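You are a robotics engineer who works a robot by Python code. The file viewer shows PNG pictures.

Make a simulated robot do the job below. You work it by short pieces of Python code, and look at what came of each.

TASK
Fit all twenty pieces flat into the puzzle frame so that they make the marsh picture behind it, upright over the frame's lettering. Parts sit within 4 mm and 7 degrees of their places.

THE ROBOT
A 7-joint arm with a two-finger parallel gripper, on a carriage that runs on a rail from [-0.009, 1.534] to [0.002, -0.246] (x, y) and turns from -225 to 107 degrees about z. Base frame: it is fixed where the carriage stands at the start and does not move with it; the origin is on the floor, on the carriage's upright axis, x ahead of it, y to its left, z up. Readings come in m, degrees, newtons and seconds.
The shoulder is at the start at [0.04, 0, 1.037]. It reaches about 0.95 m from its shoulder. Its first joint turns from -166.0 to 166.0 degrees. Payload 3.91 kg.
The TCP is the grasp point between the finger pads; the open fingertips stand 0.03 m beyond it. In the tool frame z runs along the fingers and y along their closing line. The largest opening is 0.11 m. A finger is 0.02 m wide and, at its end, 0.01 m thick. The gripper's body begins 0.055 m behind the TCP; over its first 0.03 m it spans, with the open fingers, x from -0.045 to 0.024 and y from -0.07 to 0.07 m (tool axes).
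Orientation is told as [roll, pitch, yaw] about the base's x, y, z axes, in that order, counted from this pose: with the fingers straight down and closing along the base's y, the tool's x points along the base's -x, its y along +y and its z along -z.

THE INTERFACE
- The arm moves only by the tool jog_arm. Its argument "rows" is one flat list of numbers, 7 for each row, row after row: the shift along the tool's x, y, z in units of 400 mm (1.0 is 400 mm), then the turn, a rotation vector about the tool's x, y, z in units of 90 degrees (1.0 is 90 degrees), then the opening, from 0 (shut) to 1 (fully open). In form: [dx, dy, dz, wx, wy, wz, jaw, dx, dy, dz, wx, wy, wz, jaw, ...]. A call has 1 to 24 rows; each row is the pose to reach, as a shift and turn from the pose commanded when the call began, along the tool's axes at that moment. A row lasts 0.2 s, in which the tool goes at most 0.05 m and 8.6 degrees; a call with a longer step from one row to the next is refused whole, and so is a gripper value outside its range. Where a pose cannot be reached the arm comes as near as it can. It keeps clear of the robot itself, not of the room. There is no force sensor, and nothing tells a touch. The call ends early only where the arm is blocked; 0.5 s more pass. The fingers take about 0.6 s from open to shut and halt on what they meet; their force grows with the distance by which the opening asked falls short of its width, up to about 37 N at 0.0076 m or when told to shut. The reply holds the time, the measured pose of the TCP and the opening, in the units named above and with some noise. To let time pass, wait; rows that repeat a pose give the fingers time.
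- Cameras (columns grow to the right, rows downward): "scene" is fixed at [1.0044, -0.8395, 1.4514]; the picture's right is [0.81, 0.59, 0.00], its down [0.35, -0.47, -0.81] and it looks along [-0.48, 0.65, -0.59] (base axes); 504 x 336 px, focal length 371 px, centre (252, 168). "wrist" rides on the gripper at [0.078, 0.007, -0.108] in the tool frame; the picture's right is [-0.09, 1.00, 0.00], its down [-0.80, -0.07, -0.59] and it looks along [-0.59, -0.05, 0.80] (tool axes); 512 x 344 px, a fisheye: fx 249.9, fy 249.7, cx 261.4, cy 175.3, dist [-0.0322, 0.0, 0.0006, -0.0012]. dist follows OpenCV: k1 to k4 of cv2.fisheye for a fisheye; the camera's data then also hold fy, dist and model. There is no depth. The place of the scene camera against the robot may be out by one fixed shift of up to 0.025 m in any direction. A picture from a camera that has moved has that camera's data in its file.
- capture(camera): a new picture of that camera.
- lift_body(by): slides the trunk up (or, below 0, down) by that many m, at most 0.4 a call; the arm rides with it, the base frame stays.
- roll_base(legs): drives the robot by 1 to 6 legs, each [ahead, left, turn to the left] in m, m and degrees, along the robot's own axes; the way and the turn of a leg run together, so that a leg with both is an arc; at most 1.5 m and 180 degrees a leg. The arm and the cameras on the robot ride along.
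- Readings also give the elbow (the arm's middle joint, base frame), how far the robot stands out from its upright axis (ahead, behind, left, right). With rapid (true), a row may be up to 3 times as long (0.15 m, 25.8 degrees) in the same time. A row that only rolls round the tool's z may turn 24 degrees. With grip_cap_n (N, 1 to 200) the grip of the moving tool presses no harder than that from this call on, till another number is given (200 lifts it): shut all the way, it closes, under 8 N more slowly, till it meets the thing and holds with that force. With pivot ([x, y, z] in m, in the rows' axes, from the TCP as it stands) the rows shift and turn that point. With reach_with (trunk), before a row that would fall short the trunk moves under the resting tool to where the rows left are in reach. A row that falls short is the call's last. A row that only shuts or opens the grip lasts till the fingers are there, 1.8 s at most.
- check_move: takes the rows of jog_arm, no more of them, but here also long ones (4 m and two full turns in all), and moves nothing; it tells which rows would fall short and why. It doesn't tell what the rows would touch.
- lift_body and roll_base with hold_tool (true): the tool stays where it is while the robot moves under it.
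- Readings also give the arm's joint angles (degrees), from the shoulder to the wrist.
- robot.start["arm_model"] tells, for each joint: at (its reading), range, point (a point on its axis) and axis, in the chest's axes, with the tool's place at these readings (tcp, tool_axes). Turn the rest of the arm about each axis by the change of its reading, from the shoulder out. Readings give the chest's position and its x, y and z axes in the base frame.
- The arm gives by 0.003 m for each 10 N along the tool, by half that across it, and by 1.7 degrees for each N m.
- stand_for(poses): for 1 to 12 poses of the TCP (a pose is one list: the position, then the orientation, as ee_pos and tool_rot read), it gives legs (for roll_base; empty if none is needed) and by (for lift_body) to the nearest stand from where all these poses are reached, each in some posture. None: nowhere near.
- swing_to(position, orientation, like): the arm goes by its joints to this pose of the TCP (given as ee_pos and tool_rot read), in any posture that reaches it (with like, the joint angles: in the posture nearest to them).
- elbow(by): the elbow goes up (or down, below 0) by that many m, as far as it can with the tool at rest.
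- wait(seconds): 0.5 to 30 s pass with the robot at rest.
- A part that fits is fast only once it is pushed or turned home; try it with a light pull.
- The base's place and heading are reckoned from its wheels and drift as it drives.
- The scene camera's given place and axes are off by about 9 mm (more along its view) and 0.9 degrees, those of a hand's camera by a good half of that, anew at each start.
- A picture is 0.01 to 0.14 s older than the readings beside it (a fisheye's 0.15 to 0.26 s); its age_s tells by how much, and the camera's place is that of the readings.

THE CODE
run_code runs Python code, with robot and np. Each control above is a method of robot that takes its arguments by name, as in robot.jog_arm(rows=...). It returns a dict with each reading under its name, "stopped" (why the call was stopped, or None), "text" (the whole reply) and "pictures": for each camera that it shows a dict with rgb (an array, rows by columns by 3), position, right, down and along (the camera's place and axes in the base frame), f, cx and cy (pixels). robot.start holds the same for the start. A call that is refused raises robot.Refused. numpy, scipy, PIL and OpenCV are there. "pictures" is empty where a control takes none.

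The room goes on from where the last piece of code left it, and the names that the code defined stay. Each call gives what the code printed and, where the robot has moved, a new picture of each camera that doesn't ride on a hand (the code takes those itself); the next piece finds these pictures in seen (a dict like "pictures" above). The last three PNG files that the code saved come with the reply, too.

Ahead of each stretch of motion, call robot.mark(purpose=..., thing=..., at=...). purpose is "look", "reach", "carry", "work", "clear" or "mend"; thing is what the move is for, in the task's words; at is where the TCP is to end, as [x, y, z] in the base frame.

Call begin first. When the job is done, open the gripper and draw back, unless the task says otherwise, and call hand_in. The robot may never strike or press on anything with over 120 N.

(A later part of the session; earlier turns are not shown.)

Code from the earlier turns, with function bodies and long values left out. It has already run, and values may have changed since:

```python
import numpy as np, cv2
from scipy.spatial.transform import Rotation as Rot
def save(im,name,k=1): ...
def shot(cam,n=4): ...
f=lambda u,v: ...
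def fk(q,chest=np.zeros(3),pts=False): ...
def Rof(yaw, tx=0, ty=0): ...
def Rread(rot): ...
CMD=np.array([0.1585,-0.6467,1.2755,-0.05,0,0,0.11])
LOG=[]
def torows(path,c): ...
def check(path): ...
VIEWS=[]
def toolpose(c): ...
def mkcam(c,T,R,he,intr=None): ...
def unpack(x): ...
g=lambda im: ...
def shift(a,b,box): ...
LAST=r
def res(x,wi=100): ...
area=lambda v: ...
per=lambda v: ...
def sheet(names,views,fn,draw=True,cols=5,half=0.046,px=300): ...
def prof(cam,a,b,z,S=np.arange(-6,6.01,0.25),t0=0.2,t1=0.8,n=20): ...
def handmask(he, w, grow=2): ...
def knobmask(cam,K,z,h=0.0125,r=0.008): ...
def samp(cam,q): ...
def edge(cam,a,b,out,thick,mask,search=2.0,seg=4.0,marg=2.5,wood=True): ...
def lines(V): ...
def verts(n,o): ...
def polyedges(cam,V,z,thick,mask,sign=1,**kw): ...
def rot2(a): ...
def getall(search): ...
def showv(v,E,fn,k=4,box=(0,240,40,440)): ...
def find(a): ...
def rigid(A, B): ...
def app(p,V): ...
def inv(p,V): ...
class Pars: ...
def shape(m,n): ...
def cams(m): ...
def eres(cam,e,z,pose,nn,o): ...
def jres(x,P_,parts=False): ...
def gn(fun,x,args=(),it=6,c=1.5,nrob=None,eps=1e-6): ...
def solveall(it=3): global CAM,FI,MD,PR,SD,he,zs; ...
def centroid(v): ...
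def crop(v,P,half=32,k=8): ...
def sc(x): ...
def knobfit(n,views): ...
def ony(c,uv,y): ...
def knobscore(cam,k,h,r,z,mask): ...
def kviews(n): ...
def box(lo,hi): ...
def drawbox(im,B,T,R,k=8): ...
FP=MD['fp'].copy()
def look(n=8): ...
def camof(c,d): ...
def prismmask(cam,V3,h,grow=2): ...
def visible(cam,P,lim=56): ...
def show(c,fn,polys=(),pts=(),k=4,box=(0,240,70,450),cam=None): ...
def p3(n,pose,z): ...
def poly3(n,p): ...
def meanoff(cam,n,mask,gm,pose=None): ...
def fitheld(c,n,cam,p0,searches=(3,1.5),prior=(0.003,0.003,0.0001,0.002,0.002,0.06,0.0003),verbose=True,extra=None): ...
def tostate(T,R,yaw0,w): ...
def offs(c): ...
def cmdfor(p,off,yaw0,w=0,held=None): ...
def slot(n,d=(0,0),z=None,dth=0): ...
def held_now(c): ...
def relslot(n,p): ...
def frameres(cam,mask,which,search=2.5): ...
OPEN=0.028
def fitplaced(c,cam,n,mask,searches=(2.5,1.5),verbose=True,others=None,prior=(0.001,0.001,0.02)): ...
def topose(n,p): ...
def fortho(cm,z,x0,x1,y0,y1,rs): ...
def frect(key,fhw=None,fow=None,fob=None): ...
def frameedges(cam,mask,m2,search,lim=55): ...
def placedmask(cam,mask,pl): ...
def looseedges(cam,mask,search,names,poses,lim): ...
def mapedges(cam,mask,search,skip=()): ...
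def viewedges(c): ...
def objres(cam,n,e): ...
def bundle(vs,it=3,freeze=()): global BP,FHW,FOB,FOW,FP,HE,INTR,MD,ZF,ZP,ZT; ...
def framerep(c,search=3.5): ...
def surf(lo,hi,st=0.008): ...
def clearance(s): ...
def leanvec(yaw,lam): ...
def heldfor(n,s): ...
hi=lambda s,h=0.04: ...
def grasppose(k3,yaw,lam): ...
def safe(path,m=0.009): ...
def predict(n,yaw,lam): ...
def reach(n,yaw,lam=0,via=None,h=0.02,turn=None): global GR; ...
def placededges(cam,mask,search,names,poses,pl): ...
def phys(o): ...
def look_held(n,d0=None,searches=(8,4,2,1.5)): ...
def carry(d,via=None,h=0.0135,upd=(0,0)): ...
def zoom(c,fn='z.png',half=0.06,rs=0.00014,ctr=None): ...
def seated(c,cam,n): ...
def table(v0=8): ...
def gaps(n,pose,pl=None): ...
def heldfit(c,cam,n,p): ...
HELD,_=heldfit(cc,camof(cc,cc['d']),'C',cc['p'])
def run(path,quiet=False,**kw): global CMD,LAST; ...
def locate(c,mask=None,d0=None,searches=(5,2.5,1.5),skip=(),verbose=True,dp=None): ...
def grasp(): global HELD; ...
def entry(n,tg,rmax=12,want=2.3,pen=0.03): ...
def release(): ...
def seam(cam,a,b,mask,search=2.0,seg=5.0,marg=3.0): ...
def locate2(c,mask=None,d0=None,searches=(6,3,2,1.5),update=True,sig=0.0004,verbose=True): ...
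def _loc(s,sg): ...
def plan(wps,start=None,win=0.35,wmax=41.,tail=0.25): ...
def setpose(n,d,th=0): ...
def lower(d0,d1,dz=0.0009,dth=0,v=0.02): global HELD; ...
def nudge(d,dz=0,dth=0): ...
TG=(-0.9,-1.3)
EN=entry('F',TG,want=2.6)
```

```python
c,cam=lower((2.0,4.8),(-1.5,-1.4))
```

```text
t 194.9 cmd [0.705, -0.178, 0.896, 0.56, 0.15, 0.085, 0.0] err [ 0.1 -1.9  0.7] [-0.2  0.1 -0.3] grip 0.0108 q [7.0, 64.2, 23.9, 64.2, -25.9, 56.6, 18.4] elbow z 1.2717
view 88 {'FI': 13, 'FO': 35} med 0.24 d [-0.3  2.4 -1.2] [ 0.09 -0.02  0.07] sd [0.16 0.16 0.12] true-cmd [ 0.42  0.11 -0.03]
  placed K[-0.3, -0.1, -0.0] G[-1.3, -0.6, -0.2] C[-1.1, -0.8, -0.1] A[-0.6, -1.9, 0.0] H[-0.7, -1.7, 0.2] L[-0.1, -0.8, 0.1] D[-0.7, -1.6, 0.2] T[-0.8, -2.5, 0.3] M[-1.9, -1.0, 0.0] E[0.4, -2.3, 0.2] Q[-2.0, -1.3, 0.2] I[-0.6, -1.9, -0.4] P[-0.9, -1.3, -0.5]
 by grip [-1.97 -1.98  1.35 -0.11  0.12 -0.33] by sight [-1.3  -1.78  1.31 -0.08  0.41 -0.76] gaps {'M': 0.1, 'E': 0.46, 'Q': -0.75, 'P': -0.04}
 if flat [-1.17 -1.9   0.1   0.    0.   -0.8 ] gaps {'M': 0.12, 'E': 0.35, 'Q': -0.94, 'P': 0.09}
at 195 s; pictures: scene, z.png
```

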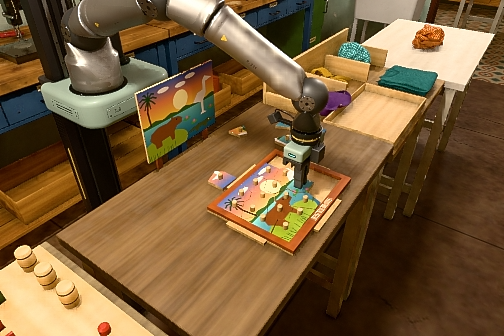

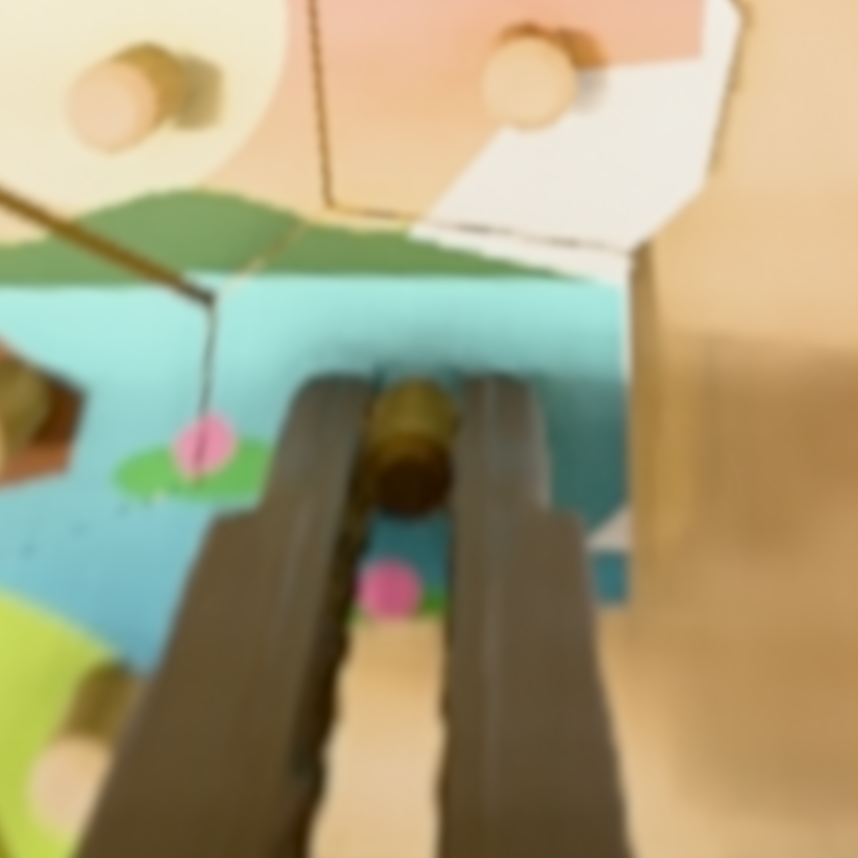

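```python
c,cam=release()
c,cam=reach('R',85)
TG=(0.0,-1.5);EN=entry('R',TG,rmax=22,want=2.3,pen=0.02)
c,cam=grasp();c,cam=carry(EN,h=0.014)
```

```text
view 89 {'FI': 13, 'FO': 35} med 0.2 d [-0.2  2.5 -1.2] [ 0.12 -0.06  0.08] sd [0.15 0.15 0.12] true-cmd [ 0.53  0.23 -0.  ]
  placed K[-0.3, -0.0, -0.1] G[-1.3, -0.6, -0.2] C[-1.0, -0.8, -0.2] A[-0.5, -1.8, -0.0] H[-0.6, -1.7, 0.2] L[-0.1, -0.8, 0.1] D[-0.6, -1.7, 0.1] T[-0.9, -2.4, 0.3] M[-1.7, -1.1, -0.1] E[0.5, -2.1, 0.2] Q[-1.9, -1.4, 0.2] I[-0.5, -2.1, -0.4] P[-0.8, -1.3, -0.6] F[-2.5, -1.9, -0.8]
  gaps {'M': -0.98, 'E': 0.02, 'Q': 0.03, 'P': -1.22}
t 199.1 cmd [0.615, 0.077, 0.908, 85.0, 0.0, 0.0, 0.028] err [ 0.7 -2.2  0.1] [-0.1  0.1 -0.3] grip 0.0278 q [-8.0, 65.7, 40.4, 68.3, -42.9, 60.7, -33.0] elbow z 1.2655
view 90 {'R': (33, 0.2), 'O': (31, 0.13), 'S': (49, 0.1)} d [ 0.4 -0.2 -1. ] [-0.14  0.06 -0.08] sd [0.08 0.09 0.15] true-cmd [ 1.51 -1.85 -0.11]
 entry [-1.83 15.9 ] {'b': 1.97, 'F': 1.82} | target (0.0, -1.5) {'b': 0.14, 'Q': 0.7, 'F': 2.41}
t 201.7 cmd [0.614, 0.079, 0.889, 85.0, 0.0, 0.0, 0.0] err [ 0.9 -1.2  0.4] [-0.2  0.1  0.2] grip 0.0109 q [-8.8, 67.6, 39.6, 67.4, -43.4, 59.5, -33.1] elbow z 1.2558
view 91 {'O': (33, 0.12), 'S': (53, 0.1)} d [ 0.3  0.3 -1. ] [-0.15  0.05 -0.11] sd [0.08 0.08 0.27] true-cmd [ 1.8  -0.64 -0.48]
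 piece R [23 18  0  1 15] dx mm [ 0.34  0.46 -0.25] [-0.01  0.02  0.27] inset 0.11 sd [0.08 0.25 0.49] 0.18 med 0.32
 held at [0.53, -0.3, 32.48]
t 204.8 cmd [0.75, -0.149, 0.909, 78.312, 0.02, 0.012, 0.0] err [ 0.6 -2.3 -1.2] [-0.4 -0.   0.1] grip 0.0109 q [6.0, 75.0, 38.6, 44.1, -40.1, 70.3, -57.0] elbow z 1.2091
view 92 {'FI': 37, 'FO': 78} med 0.28 d [ 0.3  0.7 -0.3] [ 0.04  0.03 -0.06] sd [0.14 0.17 0.15] true-cmd [ 0.36 -1.23 -1.3 ]
  placed D[-0.5, -1.4, 0.2] T[-0.8, -2.8, 0.3] M[-1.7, -1.0, -0.2] E[0.4, -2.1, 0.1] Q[-1.4, -0.8, 0.1] I[-0.6, -2.0, -0.4] P[-0.8, -1.5, -0.5] F[-2.3, -2.0, -0.6]
 by grip [-2.61 14.73 12.95  0.04 -0.12  0.04] by sight [-2.48 14.72 12.93  0.   -0.08 -0.2 ] gaps {'b': 2.5, 'F': 0.99}
at 205 s; pictures: scene, g.png, a.png
```

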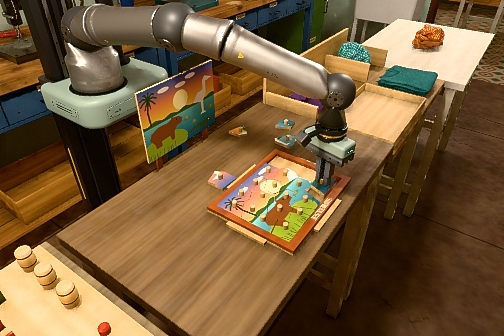

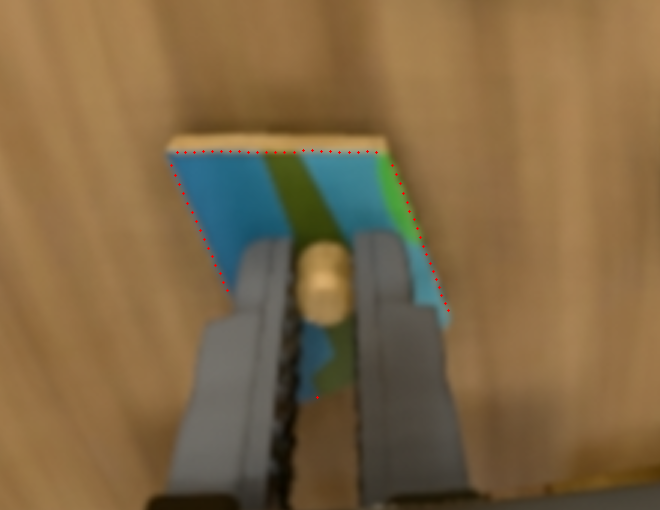

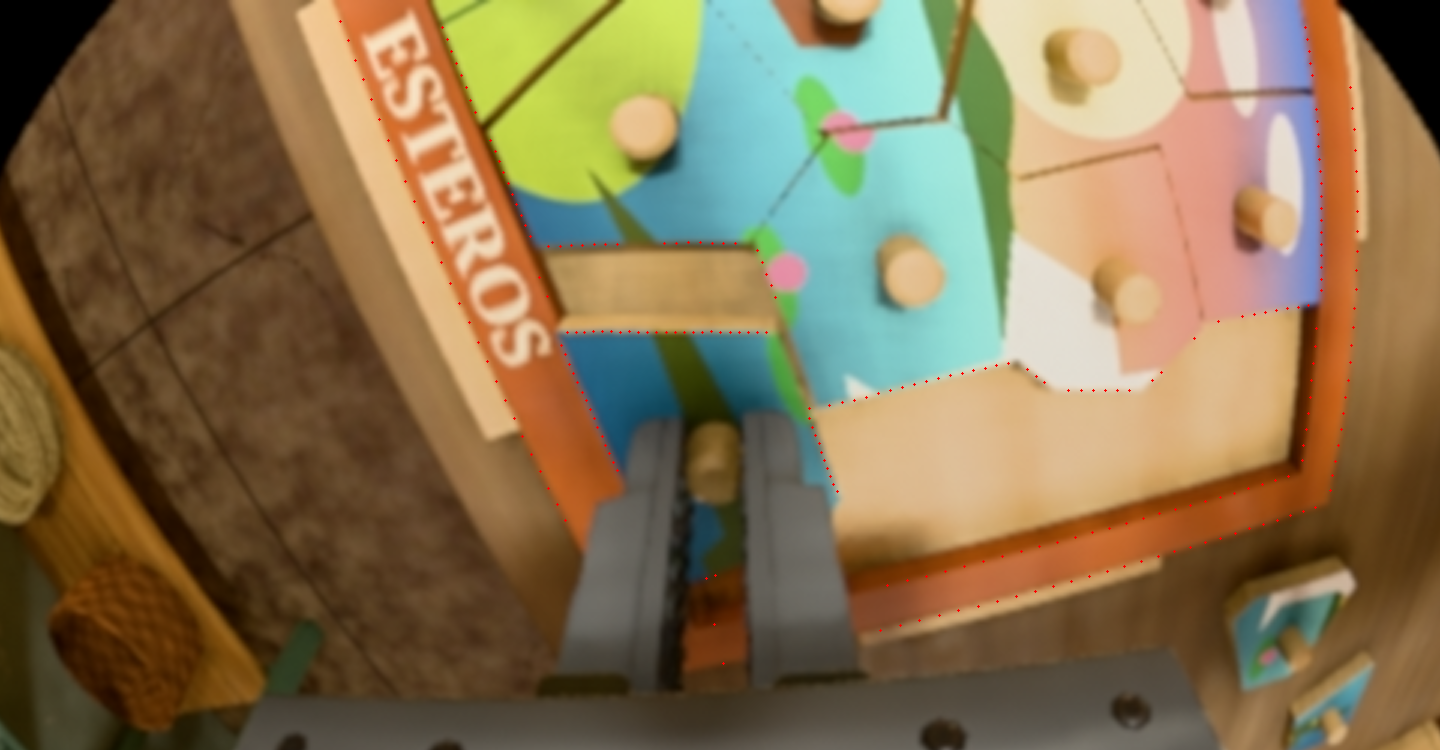

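```python
c,cam=lower((-1.7,15),(-0.4,-1.3))
```

```text
t 206.9 cmd [0.753, -0.165, 0.897, 78.394, -0.02, 0.129, 0.0] err [ 1.5 -2.1 -1.9] [-0.4 -0.   0. ] grip 0.0109 q [6.9, 76.4, 38.1, 42.8, -40.0, 69.8, -58.7] elbow z 1.1988
view 93 {'FI': 27, 'FO': 41} med 0.25 d [ 0.2  1.3 -0.9] [ 0.11  0.05 -0.01] sd [0.14 0.17 0.16] true-cmd [ 1.61 -1.61 -2.32]
  placed D[-0.4, -1.6, 0.3] T[-0.8, -2.8, 0.3] M[-1.4, -1.1, -0.1] E[0.4, -2.0, -0.0] Q[-1.3, -0.7, 0.6] I[-0.6, -1.8, -0.4] P[-0.8, -1.3, -0.4] F[-2.6, -2.0, -0.6]
 by grip [ 0.87 -1.61 -0.13  0.13 -0.05 -0.1 ] by sight [ 0.89 -2.27 -0.17  0.19 -0.07  0.23] gaps {'b': -0.89, 'Q': -0.7, 'F': 3.33}
 if flat [ 0.65 -2.53  0.1   0.    0.   -0.02] gaps {'b': -0.52, 'Q': -1.15, 'F': 3.17}
at 207 s; pictures: scene, z.png
```

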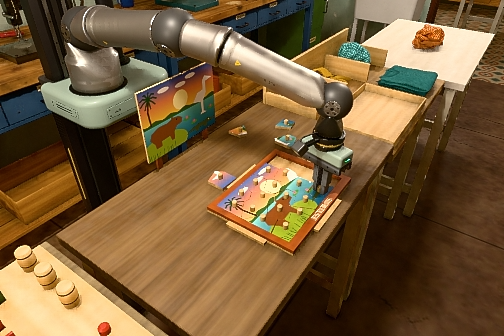

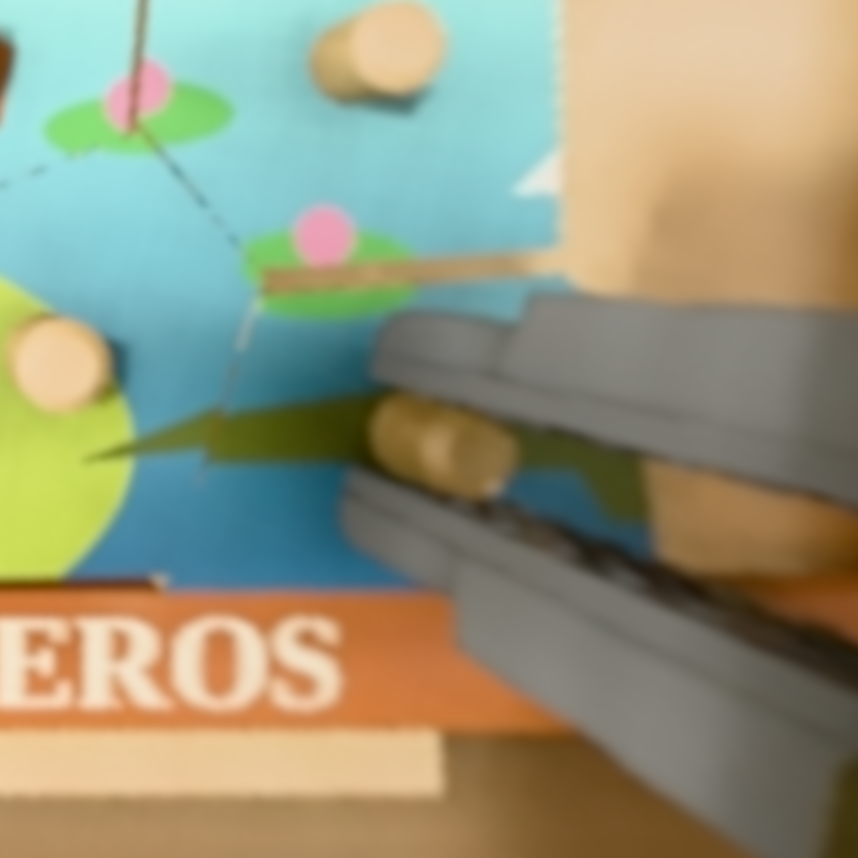

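```python
def torows(path,c):
    Rc=Rof(*c[3:6]);rows=[];pw=np.zeros(3)
    for s in path:
        d=Rc.T@(s[:3]-c[:3])/0.4;w=Rot.from_matrix(Rc.T@Rof(*s[3:6])).as_rotvec();a=np.linalg.norm(w)
        if a>1e-6:
            w=min((w*(1+k*2*np.pi/a) for k in(0,-1,1)),key=lambda u:np.linalg.norm(u-pw))
        pw=w;rows+=list(d)+list(w/(np.pi/2))+[float(np.clip(s[6]/0.11,0,1))]
    return [float(x) for x in rows]
def run(path,quiet=False,**kw):
    global CMD,LAST
    path=np.array(path,float);i=0
    while i<len(path):
        n=len(path)-i
        if n>24: n=min(24,int(np.ceil(n/2)))
        seg=np.vstack([CMD,path[i:i+n]]);Rs=[Rof(*s_[3:6]) for s_ in seg]
        big=max(np.degrees(Rot.from_matrix(a.T@b).magnitude()) for a,b in zip(Rs[:-1],Rs[1:]))>8.5
        r=robot.jog_arm(rows=torows(path[i:i+n],CMD),**(dict(kw,rapid=True) if big else kw));LAST=r
        CMD=path[i+n-1].copy();i+=n
        LOG.append((CMD.copy(),{k:v for k,v in r.items() if k not in('pictures','text')}))
        e=np.array(r['ee_pos'])-CMD[:3]
        er=np.degrees(Rot.from_matrix(Rread(r['tool_rot'])@Rof(*CMD[3:6]).T).as_rotvec())
        if not quiet: print('t',r['time_s'],'cmd',CMD.round(3).tolist(),'err',(e*1e3).round(1),er.round(1),'grip',r['grip_width'],'q',r['joint angles'],'elbow z',r['elbow'][2])
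        if r['stopped'] or np.linalg.norm(e)>0.007:
            print(r['text']); raise RuntimeError('stopped: %s'%r['stopped'])
    return r
def phys(o): return min([v+(0.45 if k in'tblr' else 1.0) for k,v in o.items()]+[9])
VIEWS[-1]['q']=VIEWS[-1]['p']
c,cam=release()
c,cam=reach('J',-20,turn=182)
TG=(-0.2,-0.4);EN=entry('J',TG,rmax=5,want=2.5)
c,cam=grasp();c,cam=carry(EN,h=0.0125)
```

```text
view 94 {'FI': 31, 'FO': 39} med 0.27 d [ 0.7  0.7 -0.7] [ 0.21  0.08 -0.03] sd [0.14 0.16 0.16] true-cmd [ 1.71 -1.87 -2.36]
  placed D[-0.4, -1.5, 0.4] T[-0.8, -2.8, 0.3] M[-1.4, -1.0, -0.0] E[0.3, -1.8, -0.0] Q[-1.2, -0.6, 0.7] I[-0.6, -1.8, -0.5] P[-0.9, -1.2, -0.4] F[-2.9, -1.8, -0.5] R[0.6, -2.1, -0.2]
  gaps {'b': -0.61, 'Q': -1.0, 'F': 3.59}
t 211.6 cmd [0.523, -0.264, 0.908, -20.0, 0.0, 0.0, 0.028] err [ 0.7 -2.1  0.4] [ 0.4 -0.1  0.1] grip 0.0279 q [18.3, 40.9, 18.7, 110.8, -23.0, 31.8, 35.6] elbow z 1.4026
view 95 {'J': (34, 0.27), 'FI': (11, 0.06), 'FO': (37, 0.06)} d [-0.8  1.8 -0. ] [-0.1   0.   -0.14] sd [0.11 0.11 0.26] true-cmd [ 0.21 -1.06  1.02]
 entry [ 0.8 -0.4] {'t': 0.94, 'r': 0.54, 'I': 1.42, 'P': -0.06} | target (-0.2, -0.4) {'t': -0.06, 'r': 0.54, 'I': 1.42, 'P': 0.52}
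t 214.1 cmd [0.524, -0.262, 0.888, -20.0, -0.0, 0.0, 0.0] err [ 1.5 -1.4  0.4] [0.  0.  0.2] grip 0.0108 q [16.5, 43.4, 17.1, 110.1, -23.8, 30.0, 36.8] elbow z 1.3874
view 96 {'FI': (10, 0.04), 'FO': (33, 0.03)} d [-0.4  1.8  0.5] [ 0.    0.08 -0.05] sd [0.48 0.8  0.55] true-cmd [0.99 0.34 1.75]
 piece J [ 7 20 11  8  4] dx mm [-0.96  0.32  1.25] [0.07 0.   0.2 ] inset 0.01 sd [0.26 0.14 0.54] 0.15 med 0.43
 held at [1.23, -0.02, 32.09]
t 219.1 cmd [0.616, -0.119, 0.906, 162.171, 0.124, -0.158, 0.0] err [ 0.9 -0.9 -0.8] [ 0.   0.3 -0.2] grip 0.0108 q [22.3, 65.8, 55.7, 87.5, -60.0, 60.2, -112.6] elbow z 1.2734
view 97 {'O': 15, 'FI': 23, 'FO': 63} med 0.2 d [ 0.3  1.3 -0.5] [-0.02 -0.01  0.09] sd [0.18 0.13 0.17] true-cmd [ 1.16  0.02 -0.26]
  placed K[-0.5, -0.0, -0.1] C[-0.9, -0.9, -0.1] A[-0.7, -1.9, -0.1] H[-0.6, -1.5, 0.1] T[-0.6, -2.9, 0.3] M[-1.7, -1.2, -0.0] E[0.4, -1.9, 0.0] I[-0.5, -1.6, -0.3] P[-1.1, -1.0, -0.5] F[-2.3, -1.7, -0.4]
 by grip [ 1.070e+00 -8.600e-01  1.136e+01  1.000e-02  1.600e-01 -2.100e-01] by sight [ 1.17 -1.37 11.4   0.16  0.06 -0.74] gaps {'t': 0.97, 'r': 1.11, 'I': 0.44, 'P': -1.41}
at 219 s; pictures: scene, g.png, a.png
```

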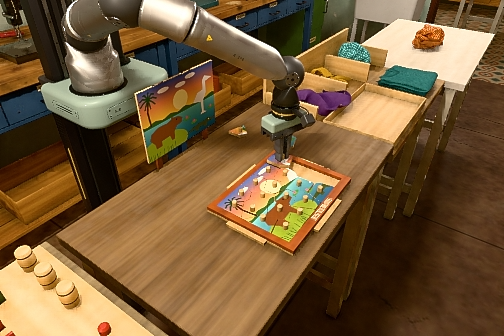

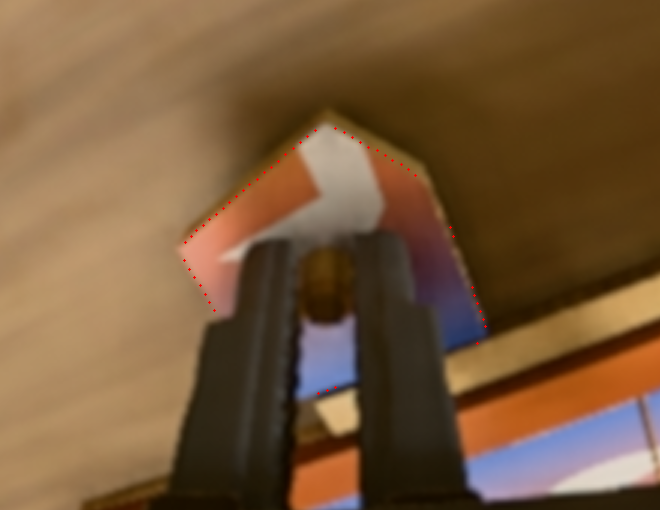

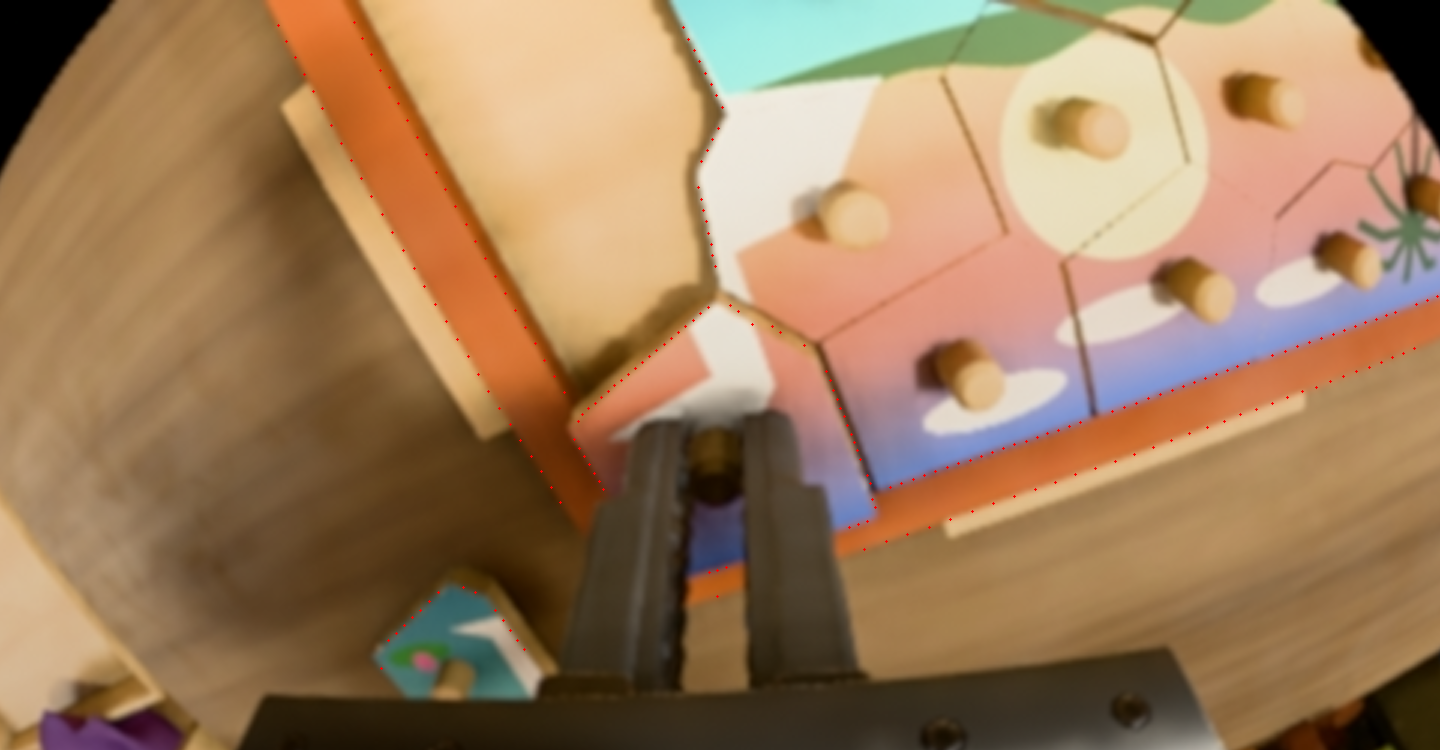

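```python
def align(d,z,wq=0.3,v=0.015):
    n=GR[0];c=VIEWS[-1];cur=(1-wq)*relslot(n,c['p'])+wq*relslot(n,c['q'])
    return nudge((d[0]-cur[0],d[1]-cur[1]),dz=z-cur[2],dth=-cur[5] if abs(cur[5])>0.25 else 0)
c,cam=align((0.35,-0.3),9.3)
```

```text
t 220.0 cmd [0.615, -0.119, 0.904, 162.54, 0.125, -0.158, 0.0] err [ 1.9 -1.5 -0.1] [ 0.   0.2 -0. ] grip 0.0108 q [22.3, 65.9, 55.6, 87.6, -60.1, 60.0, -113.0] elbow z 1.273
view 98 {'O': 16, 'FI': 23, 'FO': 62} med 0.13 d [ 0.9  0.8 -0.9] [-0.04  0.01  0.02] sd [0.18 0.13 0.17] true-cmd [ 1.94 -1.04 -0.17]
  placed K[-0.6, -0.0, -0.1] C[-0.8, -0.9, -0.1] A[-0.8, -1.9, 0.0] H[-0.6, -1.4, 0.1] T[-0.5, -3.0, 0.3] M[-1.8, -1.2, -0.1] E[0.6, -2.0, 0.0] I[-0.5, -1.4, -0.3] P[-1.2, -1.0, -0.6] F[-2.0, -1.6, -0.3]
 by grip [ 1.11 -1.21  9.38 -0.01  0.13  0.22] by sight [ 1.04 -1.37  9.38 -0.36 -0.09  0.27] gaps {'t': 1.05, 'r': 1.43, 'I': 0.07, 'P': -1.43}
 if flat [-3.94 -0.07  0.1  -0.   -0.    0.37] gaps {'t': -3.98, 'r': 0.11, 'I': 1.37, 'P': 2.51}
at 220 s; pictures: scene, z.png
```

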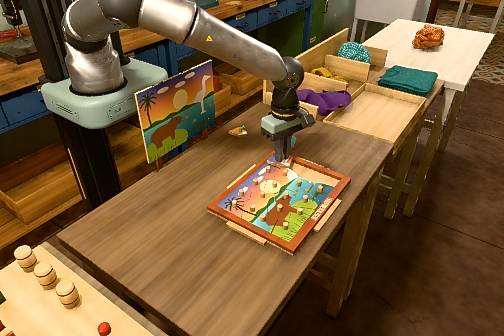

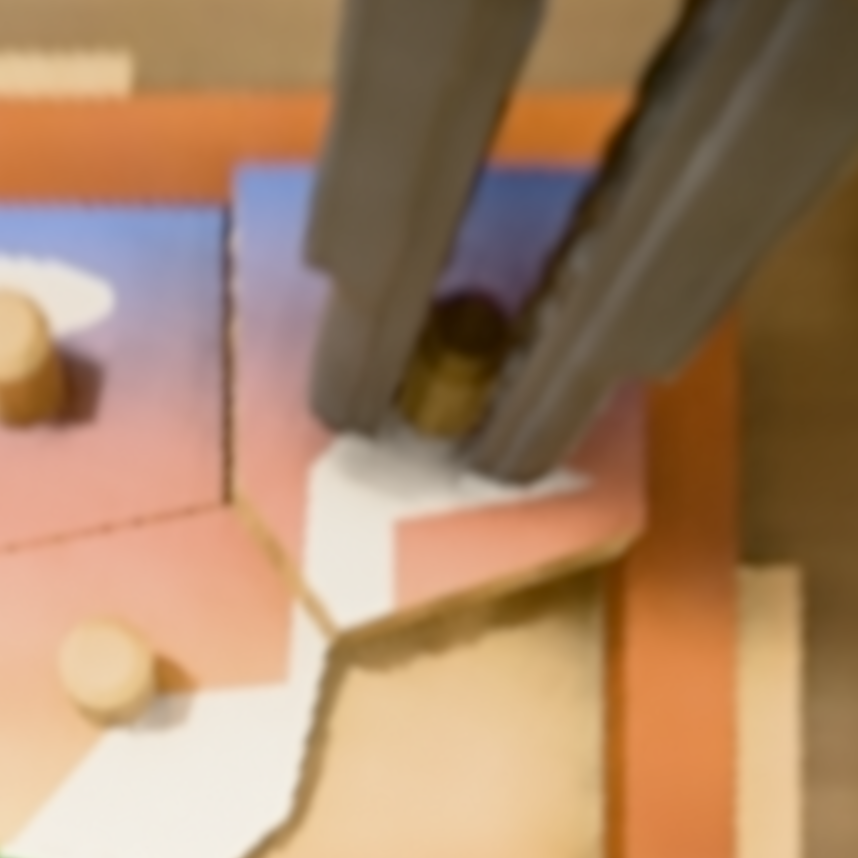

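```python
c,cam=align((0.3,-0.3),9.2)
```

```text
t 220.7 cmd [0.614, -0.118, 0.904, 162.54, 0.125, -0.158, 0.0] err [ 1.4 -2.1 -0.5] [ 0.   0.2 -0. ] grip 0.011 q [22.1, 65.9, 55.5, 87.8, -60.2, 59.8, -112.7] elbow z 1.2724
view 99 {'O': 17, 'FI': 22, 'FO': 62} med 0.13 d [ 1.   0.5 -0.7] [-0.03  0.01 -0.  ] sd [0.18 0.12 0.17] true-cmd [ 2.01 -0.91 -0.69]
  placed K[-0.7, -0.0, -0.1] C[-0.8, -0.9, -0.1] A[-0.8, -1.9, -0.1] H[-0.6, -1.5, 0.1] T[-0.5, -3.0, 0.4] M[-1.9, -1.2, -0.1] E[0.6, -2.0, 0.0] I[-0.5, -1.4, -0.3] P[-1.2, -1.0, -0.5] F[-1.9, -1.6, -0.3]
 by grip [ 0.4  -0.13  8.68 -0.01  0.11  0.22] by sight [ 0.5  -0.68  8.73  0.19  0.03 -0.27] gaps {'t': 0.51, 'r': 0.68, 'I': 0.97, 'P': -0.46}
 if flat [-4.19  0.37  0.1   0.    0.    0.02] gaps {'t': -4.05, 'r': -0.23, 'I': 1.9, 'P': 3.07}
at 221 s; pictures: scene, z.png
```

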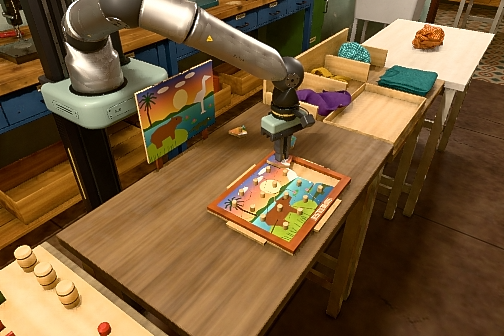

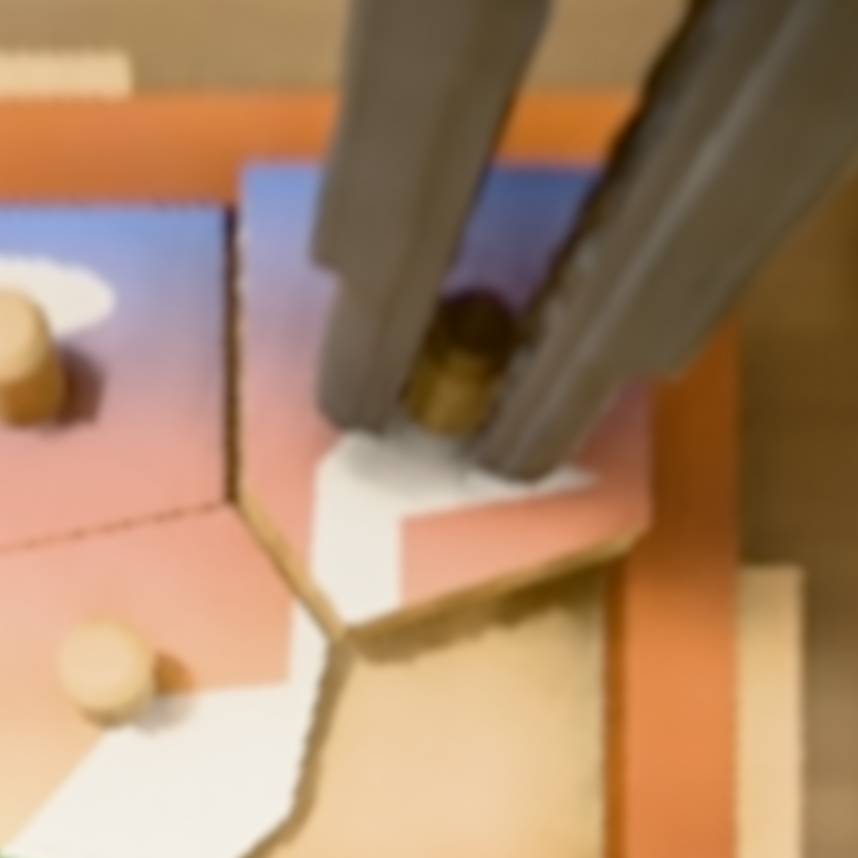

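```python
c,cam=nudge((0,0),dz=-3.0)
zz=relslot(GR[0],c['p'])[2]
if zz<6.9:
    cur=relslot(GR[0],c['p']);c,cam=nudge((np.clip(-0.1-cur[0],-0.7,0.7),np.clip(-0.3-cur[1],-0.5,0.5)),dz=0.8-zz)
```

```text
t 221.6 cmd [0.614, -0.118, 0.901, 162.54, 0.125, -0.158, 0.0] err [ 0.3 -1.2 -1.2] [ 0.   0.2 -0. ] grip 0.011 q [22.0, 66.1, 55.3, 87.7, -60.4, 59.6, -112.6] elbow z 1.2712
view 100 {'O': 15, 'FI': 22, 'FO': 62} med 0.13 d [ 0.7  1.5 -0.8] [-0.05  0.05  0.03] sd [0.18 0.13 0.17] true-cmd [ 1.73 -0.03 -0.77]
  placed C[-0.8, -0.9, -0.0] A[-0.8, -1.9, -0.1] H[-0.6, -1.5, 0.0] T[-0.5, -3.0, 0.2] M[-1.9, -1.2, -0.2] E[0.7, -2.0, 0.0] I[-0.5, -1.4, -0.3] P[-1.2, -1.0, -0.5] F[-1.8, -1.7, -0.3]
 by grip [ 0.12  0.74  5.6  -0.05  0.11  0.23] by sight [ 0.23  0.31  5.65  0.14  0.16 -0.25] gaps {'t': 0.26, 'r': -0.3, 'I': 1.94, 'P': 0.48}
 if flat [-3.91  0.84  0.12  0.    0.02 -0.25] gaps {'t': -3.89, 'r': -0.83, 'I': 2.49, 'P': 3.29}
t 222.7 cmd [0.614, -0.118, 0.896, 162.54, 0.125, -0.158, 0.0] err [ 0.4 -0.9 -1. ] [ 0.   0.2 -0. ] grip 0.011 q [21.9, 66.4, 54.9, 87.9, -60.6, 59.1, -112.5] elbow z 1.2701
view 101 {'O': 15, 'FI': 22, 'FO': 62} med 0.13 d [ 1.1  1.1 -1.1] [-0.05 -0.01  0.01] sd [0.17 0.12 0.17] true-cmd [ 1.19  0.05 -1.23]
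  placed C[-0.8, -0.9, -0.0] A[-0.8, -1.9, -0.1] H[-0.6, -1.6, 0.0] T[-0.5, -3.0, 0.3] M[-1.9, -1.2, -0.1] E[0.7, -2.1, -0.0] I[-0.5, -1.3, -0.3] P[-1.2, -1.0, -0.6] F[-1.7, -1.7, -0.3]
 by grip [-0.63  0.33  0.34 -0.03  0.11  0.25] by sight [-0.78  0.62  0.33 -0.52  0.19  0.11] gaps {'t': -0.69, 'r': -0.51, 'I': 2.02, 'P': 1.28}
 if flat [-0.81  0.81  0.1  -0.09  0.11 -0.3 ] gaps {'t': -0.81, 'r': -0.83, 'I': 2.43, 'P': 1.5}
at 223 s; pictures: scene, z.png
```

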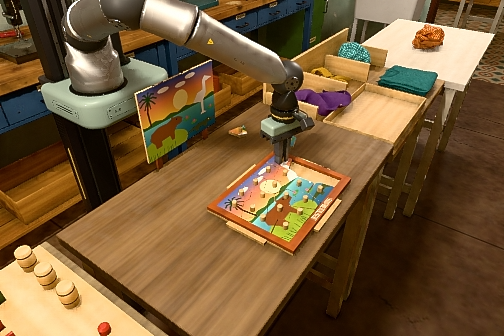

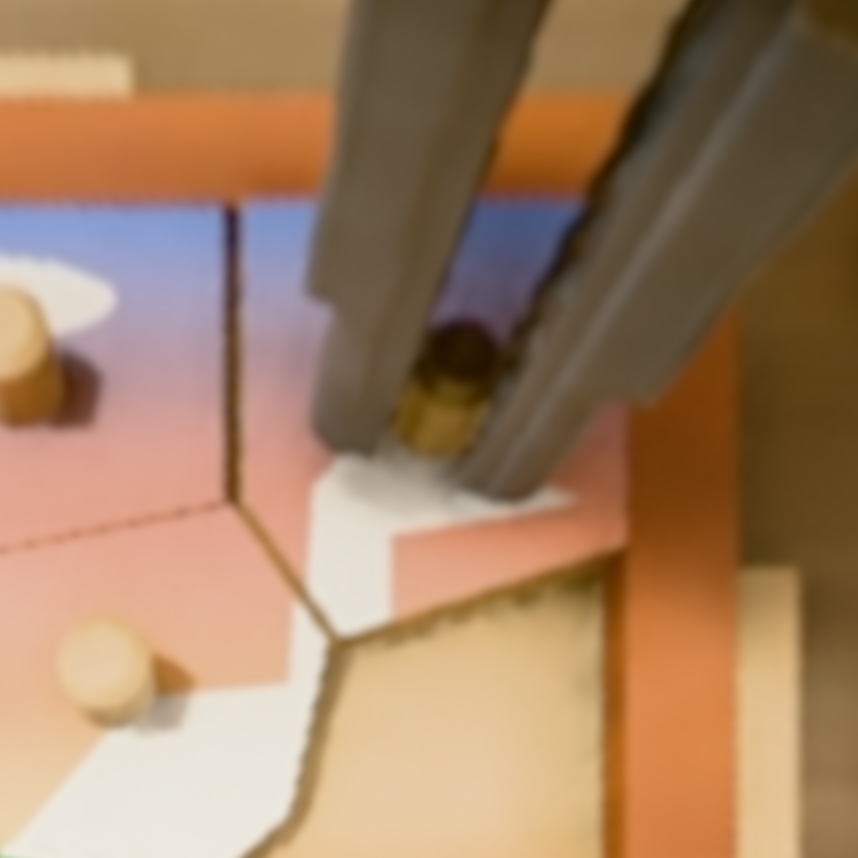

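```python
VIEWS[-1]['q']=VIEWS[-1]['p']
c,cam=release()
c,cam=reach('N',87,via=[(np.array([0.49,-0.04,0.93,87,0,0,OPEN]),0.2)])
TG=(-0.9,-0.4);EN=entry('N',TG,rmax=16,want=2.3,pen=0.02)
c,cam=grasp();c,cam=carry(EN,h=0.013,via=[(np.array([0.48,-0.045,0.934,87,0,0,0]),0.2)])
```

```text
view 102 {'O': 10, 'FI': 22, 'FO': 61} med 0.17 d [ 1.   1.1 -1. ] [-0.07 -0.04 -0.  ] sd [0.16 0.12 0.15] true-cmd [ 1.1   0.01 -1.03]
  placed C[-0.8, -0.9, 0.0] A[-0.8, -1.9, -0.1] H[-0.6, -1.5, 0.0] T[-0.5, -2.5, 0.3] M[-2.1, -1.1, -0.2] E[0.7, -2.1, -0.0] I[-0.5, -1.7, -0.4] P[-1.3, -1.0, -0.6] F[-1.6, -1.6, -0.4] J[-0.5, 0.1, -0.0]
  gaps {'t': -0.34, 'r': 0.05, 'I': 1.93, 'P': 0.57}
t 227.0 cmd [0.426, -0.047, 0.908, 87.0, 0.0, 0.0, 0.028] err [ 1.4 -0.7 -1.7] [ 0.2 -0.1 -0. ] grip 0.0276 q [7.6, 43.5, 41.1, 121.3, -52.3, 34.8, -15.7] elbow z 1.3951
view 103 {'N': (30, 0.15), 'O': (28, 0.15), 'FO': (16, 0.07)} d [ 0.2 -0.9  0.2] [-0.11  0.07  0.12] sd [0.09 0.12 0.22] true-cmd [ 0.74 -1.26 -0.29]
 entry [ 8.51 -1.72] {'r': 1.86, 'P': 1.58} | target (-0.9, -0.4) {'r': 0.54, 'P': 0.76, 'J': -0.27}
t 229.5 cmd [0.426, -0.045, 0.889, 87.0, 0.0, 0.0, 0.0] err [ 0.5 -1.  -0. ] [ 0.2 -0.1 -0. ] grip 0.011 q [5.5, 45.5, 38.5, 120.7, -54.5, 33.0, -13.9] elbow z 1.3831
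view 104 {'O': (24, 0.08), 'FO': (13, 0.02)} d [ 0.4 -0.5 -0. ] [-0.09  0.15  0.04] sd [0.36 0.31 0.44] true-cmd [ 1.67 -1.32  0.07]
 piece N [11 15  2 10] dx mm [0.17 0.29 0.44] [-0.02  0.03  0.26] inset 0.07 sd [0.08 0.34 0.59] 0.19 med 0.29
 held at [-0.29, -0.15, 32.52]
t 233.2 cmd [0.672, -0.114, 0.908, 14.082, -0.008, -0.231, 0.0] err [ 1.6 -1.1  0.2] [-0.  0.  0.] grip 0.011 q [4.7, 60.7, 28.3, 72.2, -30.7, 54.3, 14.9] elbow z 1.2953
view 105 {'O': 38, 'FO': 24} med 0.21 d [-0.   1.1  0.1] [ 0.11 -0.02 -0.05] sd [0.18 0.1  0.14] true-cmd [ 1.37 -0.28 -0.63]
  placed A[-0.6, -1.8, -0.1] H[-0.5, -1.4, 0.1] L[-0.1, -0.8, 0.1] T[-0.0, -2.9, 0.2] M[-2.1, -1.2, -0.1] E[0.7, -2.1, 0.1] Q[-1.4, -0.6, 0.4] I[-0.6, -1.3, -0.3] P[-1.0, -1.1, -0.5] F[-1.7, -1.7, -0.2] R[0.3, -2.2, -0.1] J[-0.4, 0.0, -0.1]
 by grip [ 8.77 -1.63 12.33  0.03 -0.05 -0.08] by sight [ 8.64 -1.59 12.32  0.09 -0.02 -0.25] gaps {'r': 1.6, 'P': 1.86}
at 233 s; pictures: scene, g.png, a.png
```

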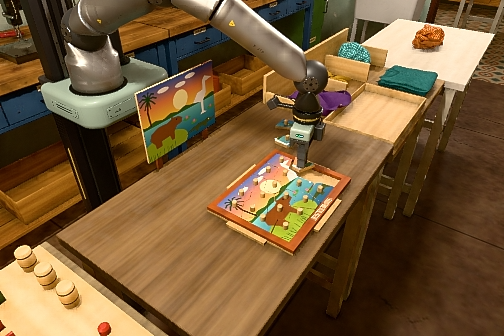

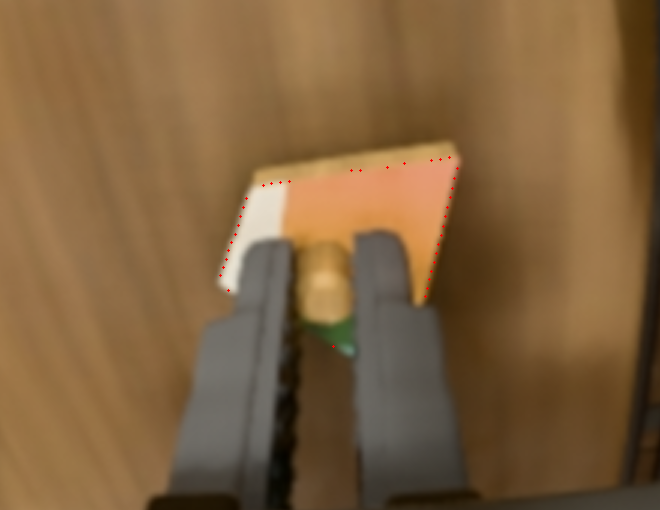

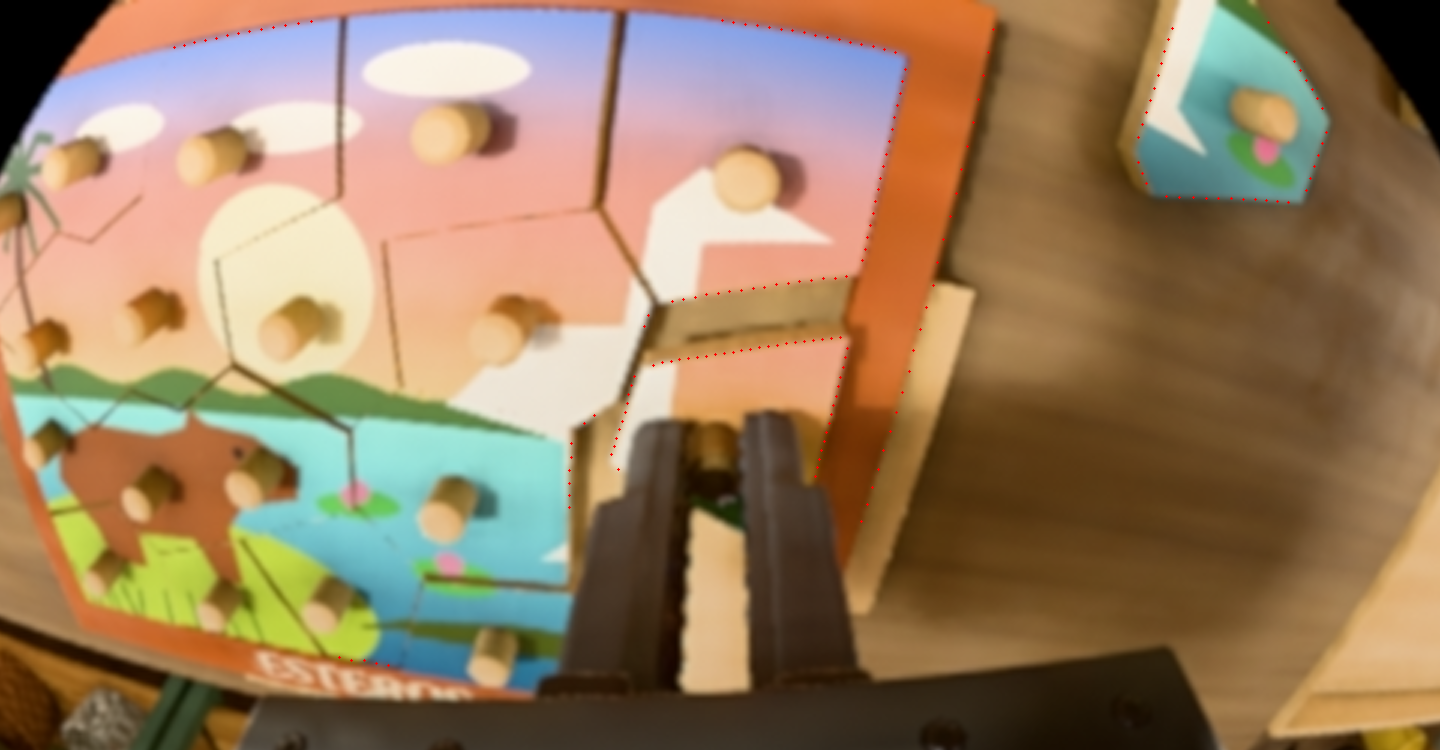

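```python
c,cam=lower((8.8,-1.7),(-1.3,-0.3))
```

```text
t 234.9 cmd [0.662, -0.113, 0.896, 14.251, -0.035, -0.184, 0.0] err [ 1.3 -2.2  0.3] [ 0.  -0.1 -0.3] grip 0.011 q [4.6, 60.2, 27.7, 75.1, -31.0, 51.7, 16.1] elbow z 1.2993
view 106 {'O': 49, 'FO': 28} med 0.17 d [-0.1  1.1 -0.4] [0.08 0.02 0.02] sd [0.11 0.09 0.13] true-cmd [ 0.97  0.24 -0.1 ]
  placed A[-0.6, -1.8, -0.0] H[-0.6, -1.6, 0.1] T[-0.0, -3.2, 0.2] M[-2.1, -1.1, -0.0] E[0.6, -2.3, 0.1] I[-0.1, -1.3, -0.2] P[-1.3, -1.4, -0.5] F[-1.8, -1.6, -0.1] R[0.2, -2.2, -0.0] J[-0.6, -0.1, 0.1]
 by grip [-1.6   0.25  1.43  0.05 -0.17 -0.16] by sight [-2.36  0.06  1.43  0.04  0.05 -0.12] gaps {'r': 0.02, 'P': 1.41, 'J': -1.36}
 if flat [-1.1   0.4   0.1  -0.   -0.   -0.16] gaps {'r': -0.34, 'P': 2.03, 'J': -0.07}
at 235 s; pictures: scene, z.png
```

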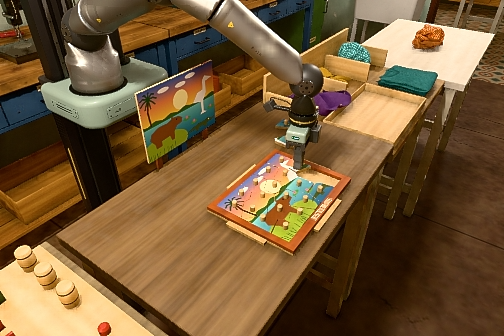

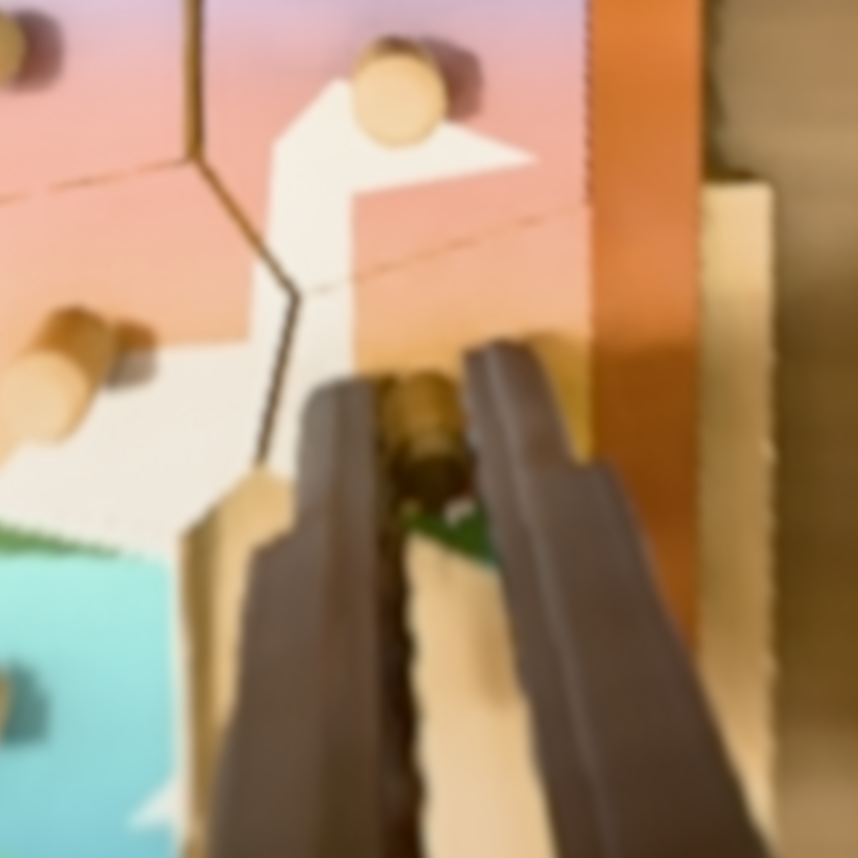

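```python
VIEWS[-1]['q']=VIEWS[-1]['p']
c,cam=release()
c,cam=reach('O',10)
TG=(-1.6,-0.6);EN=entry('O',TG,rmax=6,want=2.5,pen=0.02)
c,cam=grasp();c,cam=carry(EN,h=0.0125)
```

```text
view 107 {'O': 49, 'FO': 27} med 0.14 d [-0.   2.  -0.1] [0.11 0.02 0.02] sd [0.11 0.09 0.13] true-cmd [-0.17 -0.13 -0.29]
  placed A[-0.5, -1.8, -0.1] H[-0.7, -1.7, 0.0] T[-0.0, -3.3, 0.2] M[-2.1, -1.1, -0.0] E[0.6, -2.4, 0.1] I[-0.1, -1.3, -0.2] P[-1.3, -1.5, -0.5] F[-1.6, -1.5, -0.1] R[0.1, -2.2, 0.0] J[-0.6, -0.1, 0.0] N[-1.9, 0.4, 0.2]
  gaps {'r': -0.37, 'P': 1.84, 'J': -0.9}
t 237.6 cmd [0.566, -0.007, 0.908, 10.0, 0.0, 0.0, 0.028] err [ 2.1  0.1 -1. ] [ 0.  -0.1 -0.3] grip 0.0278 q [-5.7, 52.1, 26.8, 90.6, -30.5, 44.6, 35.8] elbow z 1.344
view 108 {'O': (39, 0.13), 'S': (51, 0.07), 'FO': (18, 0.29)} d [-0.6  0.5 -0.7] [-0.16 -0.01  0.51] sd [0.1  0.08 0.11] true-cmd [ 1.16  1.02 -1.33]
 entry [-0.73 -1.1 ] {'r': 1.24, 'P': 0.89, 'F': 0.66, 'R': 1.63, 'N': 1.93} | target (-1.6, -0.6) {'r': 0.74, 'P': 0.59, 'F': 1.17, 'R': 2.6, 'N': 0.94}
t 240.5 cmd [0.566, -0.007, 0.89, 10.0, 0.0, 0.0, 0.0] err [ 1.1 -0.3  0.9] [ 0.  -0.1 -0.3] grip 0.0108 q [-6.3, 53.5, 25.8, 90.7, -31.1, 42.9, 36.2] elbow z 1.3346
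view 109 {'S': (55, 0.07), 'FO': (18, 0.13)} d [-0.3  0.6 -1.6] [0.   0.11 0.15] sd [0.08 0.09 0.12] true-cmd [ 0.63  0.42 -0.7 ]
 piece O [18  5 25  8  3  0] dx mm [ 0.19  0.48 -0.19] [-0.05  0.03  0.16] inset 0.11 sd [0.15 0.03 0.25] 0.11 med 0.45
 held at [-0.86, 0.44, 33.42]
t 243.1 cmd [0.704, -0.12, 0.909, 14.294, 0.112, -0.073, 0.0] err [ 1.2 -0.7 -0.2] [0.1 0.1 0. ] grip 0.0108 q [3.8, 65.0, 28.6, 62.0, -30.0, 59.6, 11.0] elbow z 1.2688
view 110 {'FO': 42} med 0.21 d [-0.4  1.  -0.6] [0.1  0.14 0.03] sd [0.19 0.15 0.17] true-cmd [0.7  0.43 0.12]
  placed A[-0.5, -1.8, -0.0] H[-0.5, -1.5, 0.1] L[-0.1, -0.8, 0.1] D[-0.6, -1.6, 0.1] T[-0.1, -3.2, 0.2] M[-2.0, -1.2, 0.0] E[0.6, -2.4, 0.2] Q[-1.6, -0.4, 0.2] I[-0.3, -1.4, -0.2] P[-1.4, -1.2, -0.4] F[-1.8, -1.4, -0.1] R[-0.1, -2.0, -0.1] J[-0.6, -0.2, -0.0] N[-1.8, 0.3, 0.0]
 by grip [-0.81 -1.08 12.97  0.17  0.26  0.14] by sight [-0.96 -1.2  12.99  0.36  0.6   0.56] gaps {'r': 1.21, 'P': 0.49, 'F': 0.15, 'R': 1.44, 'N': 1.48}
at 243 s; pictures: scene, g.png, a.png
```

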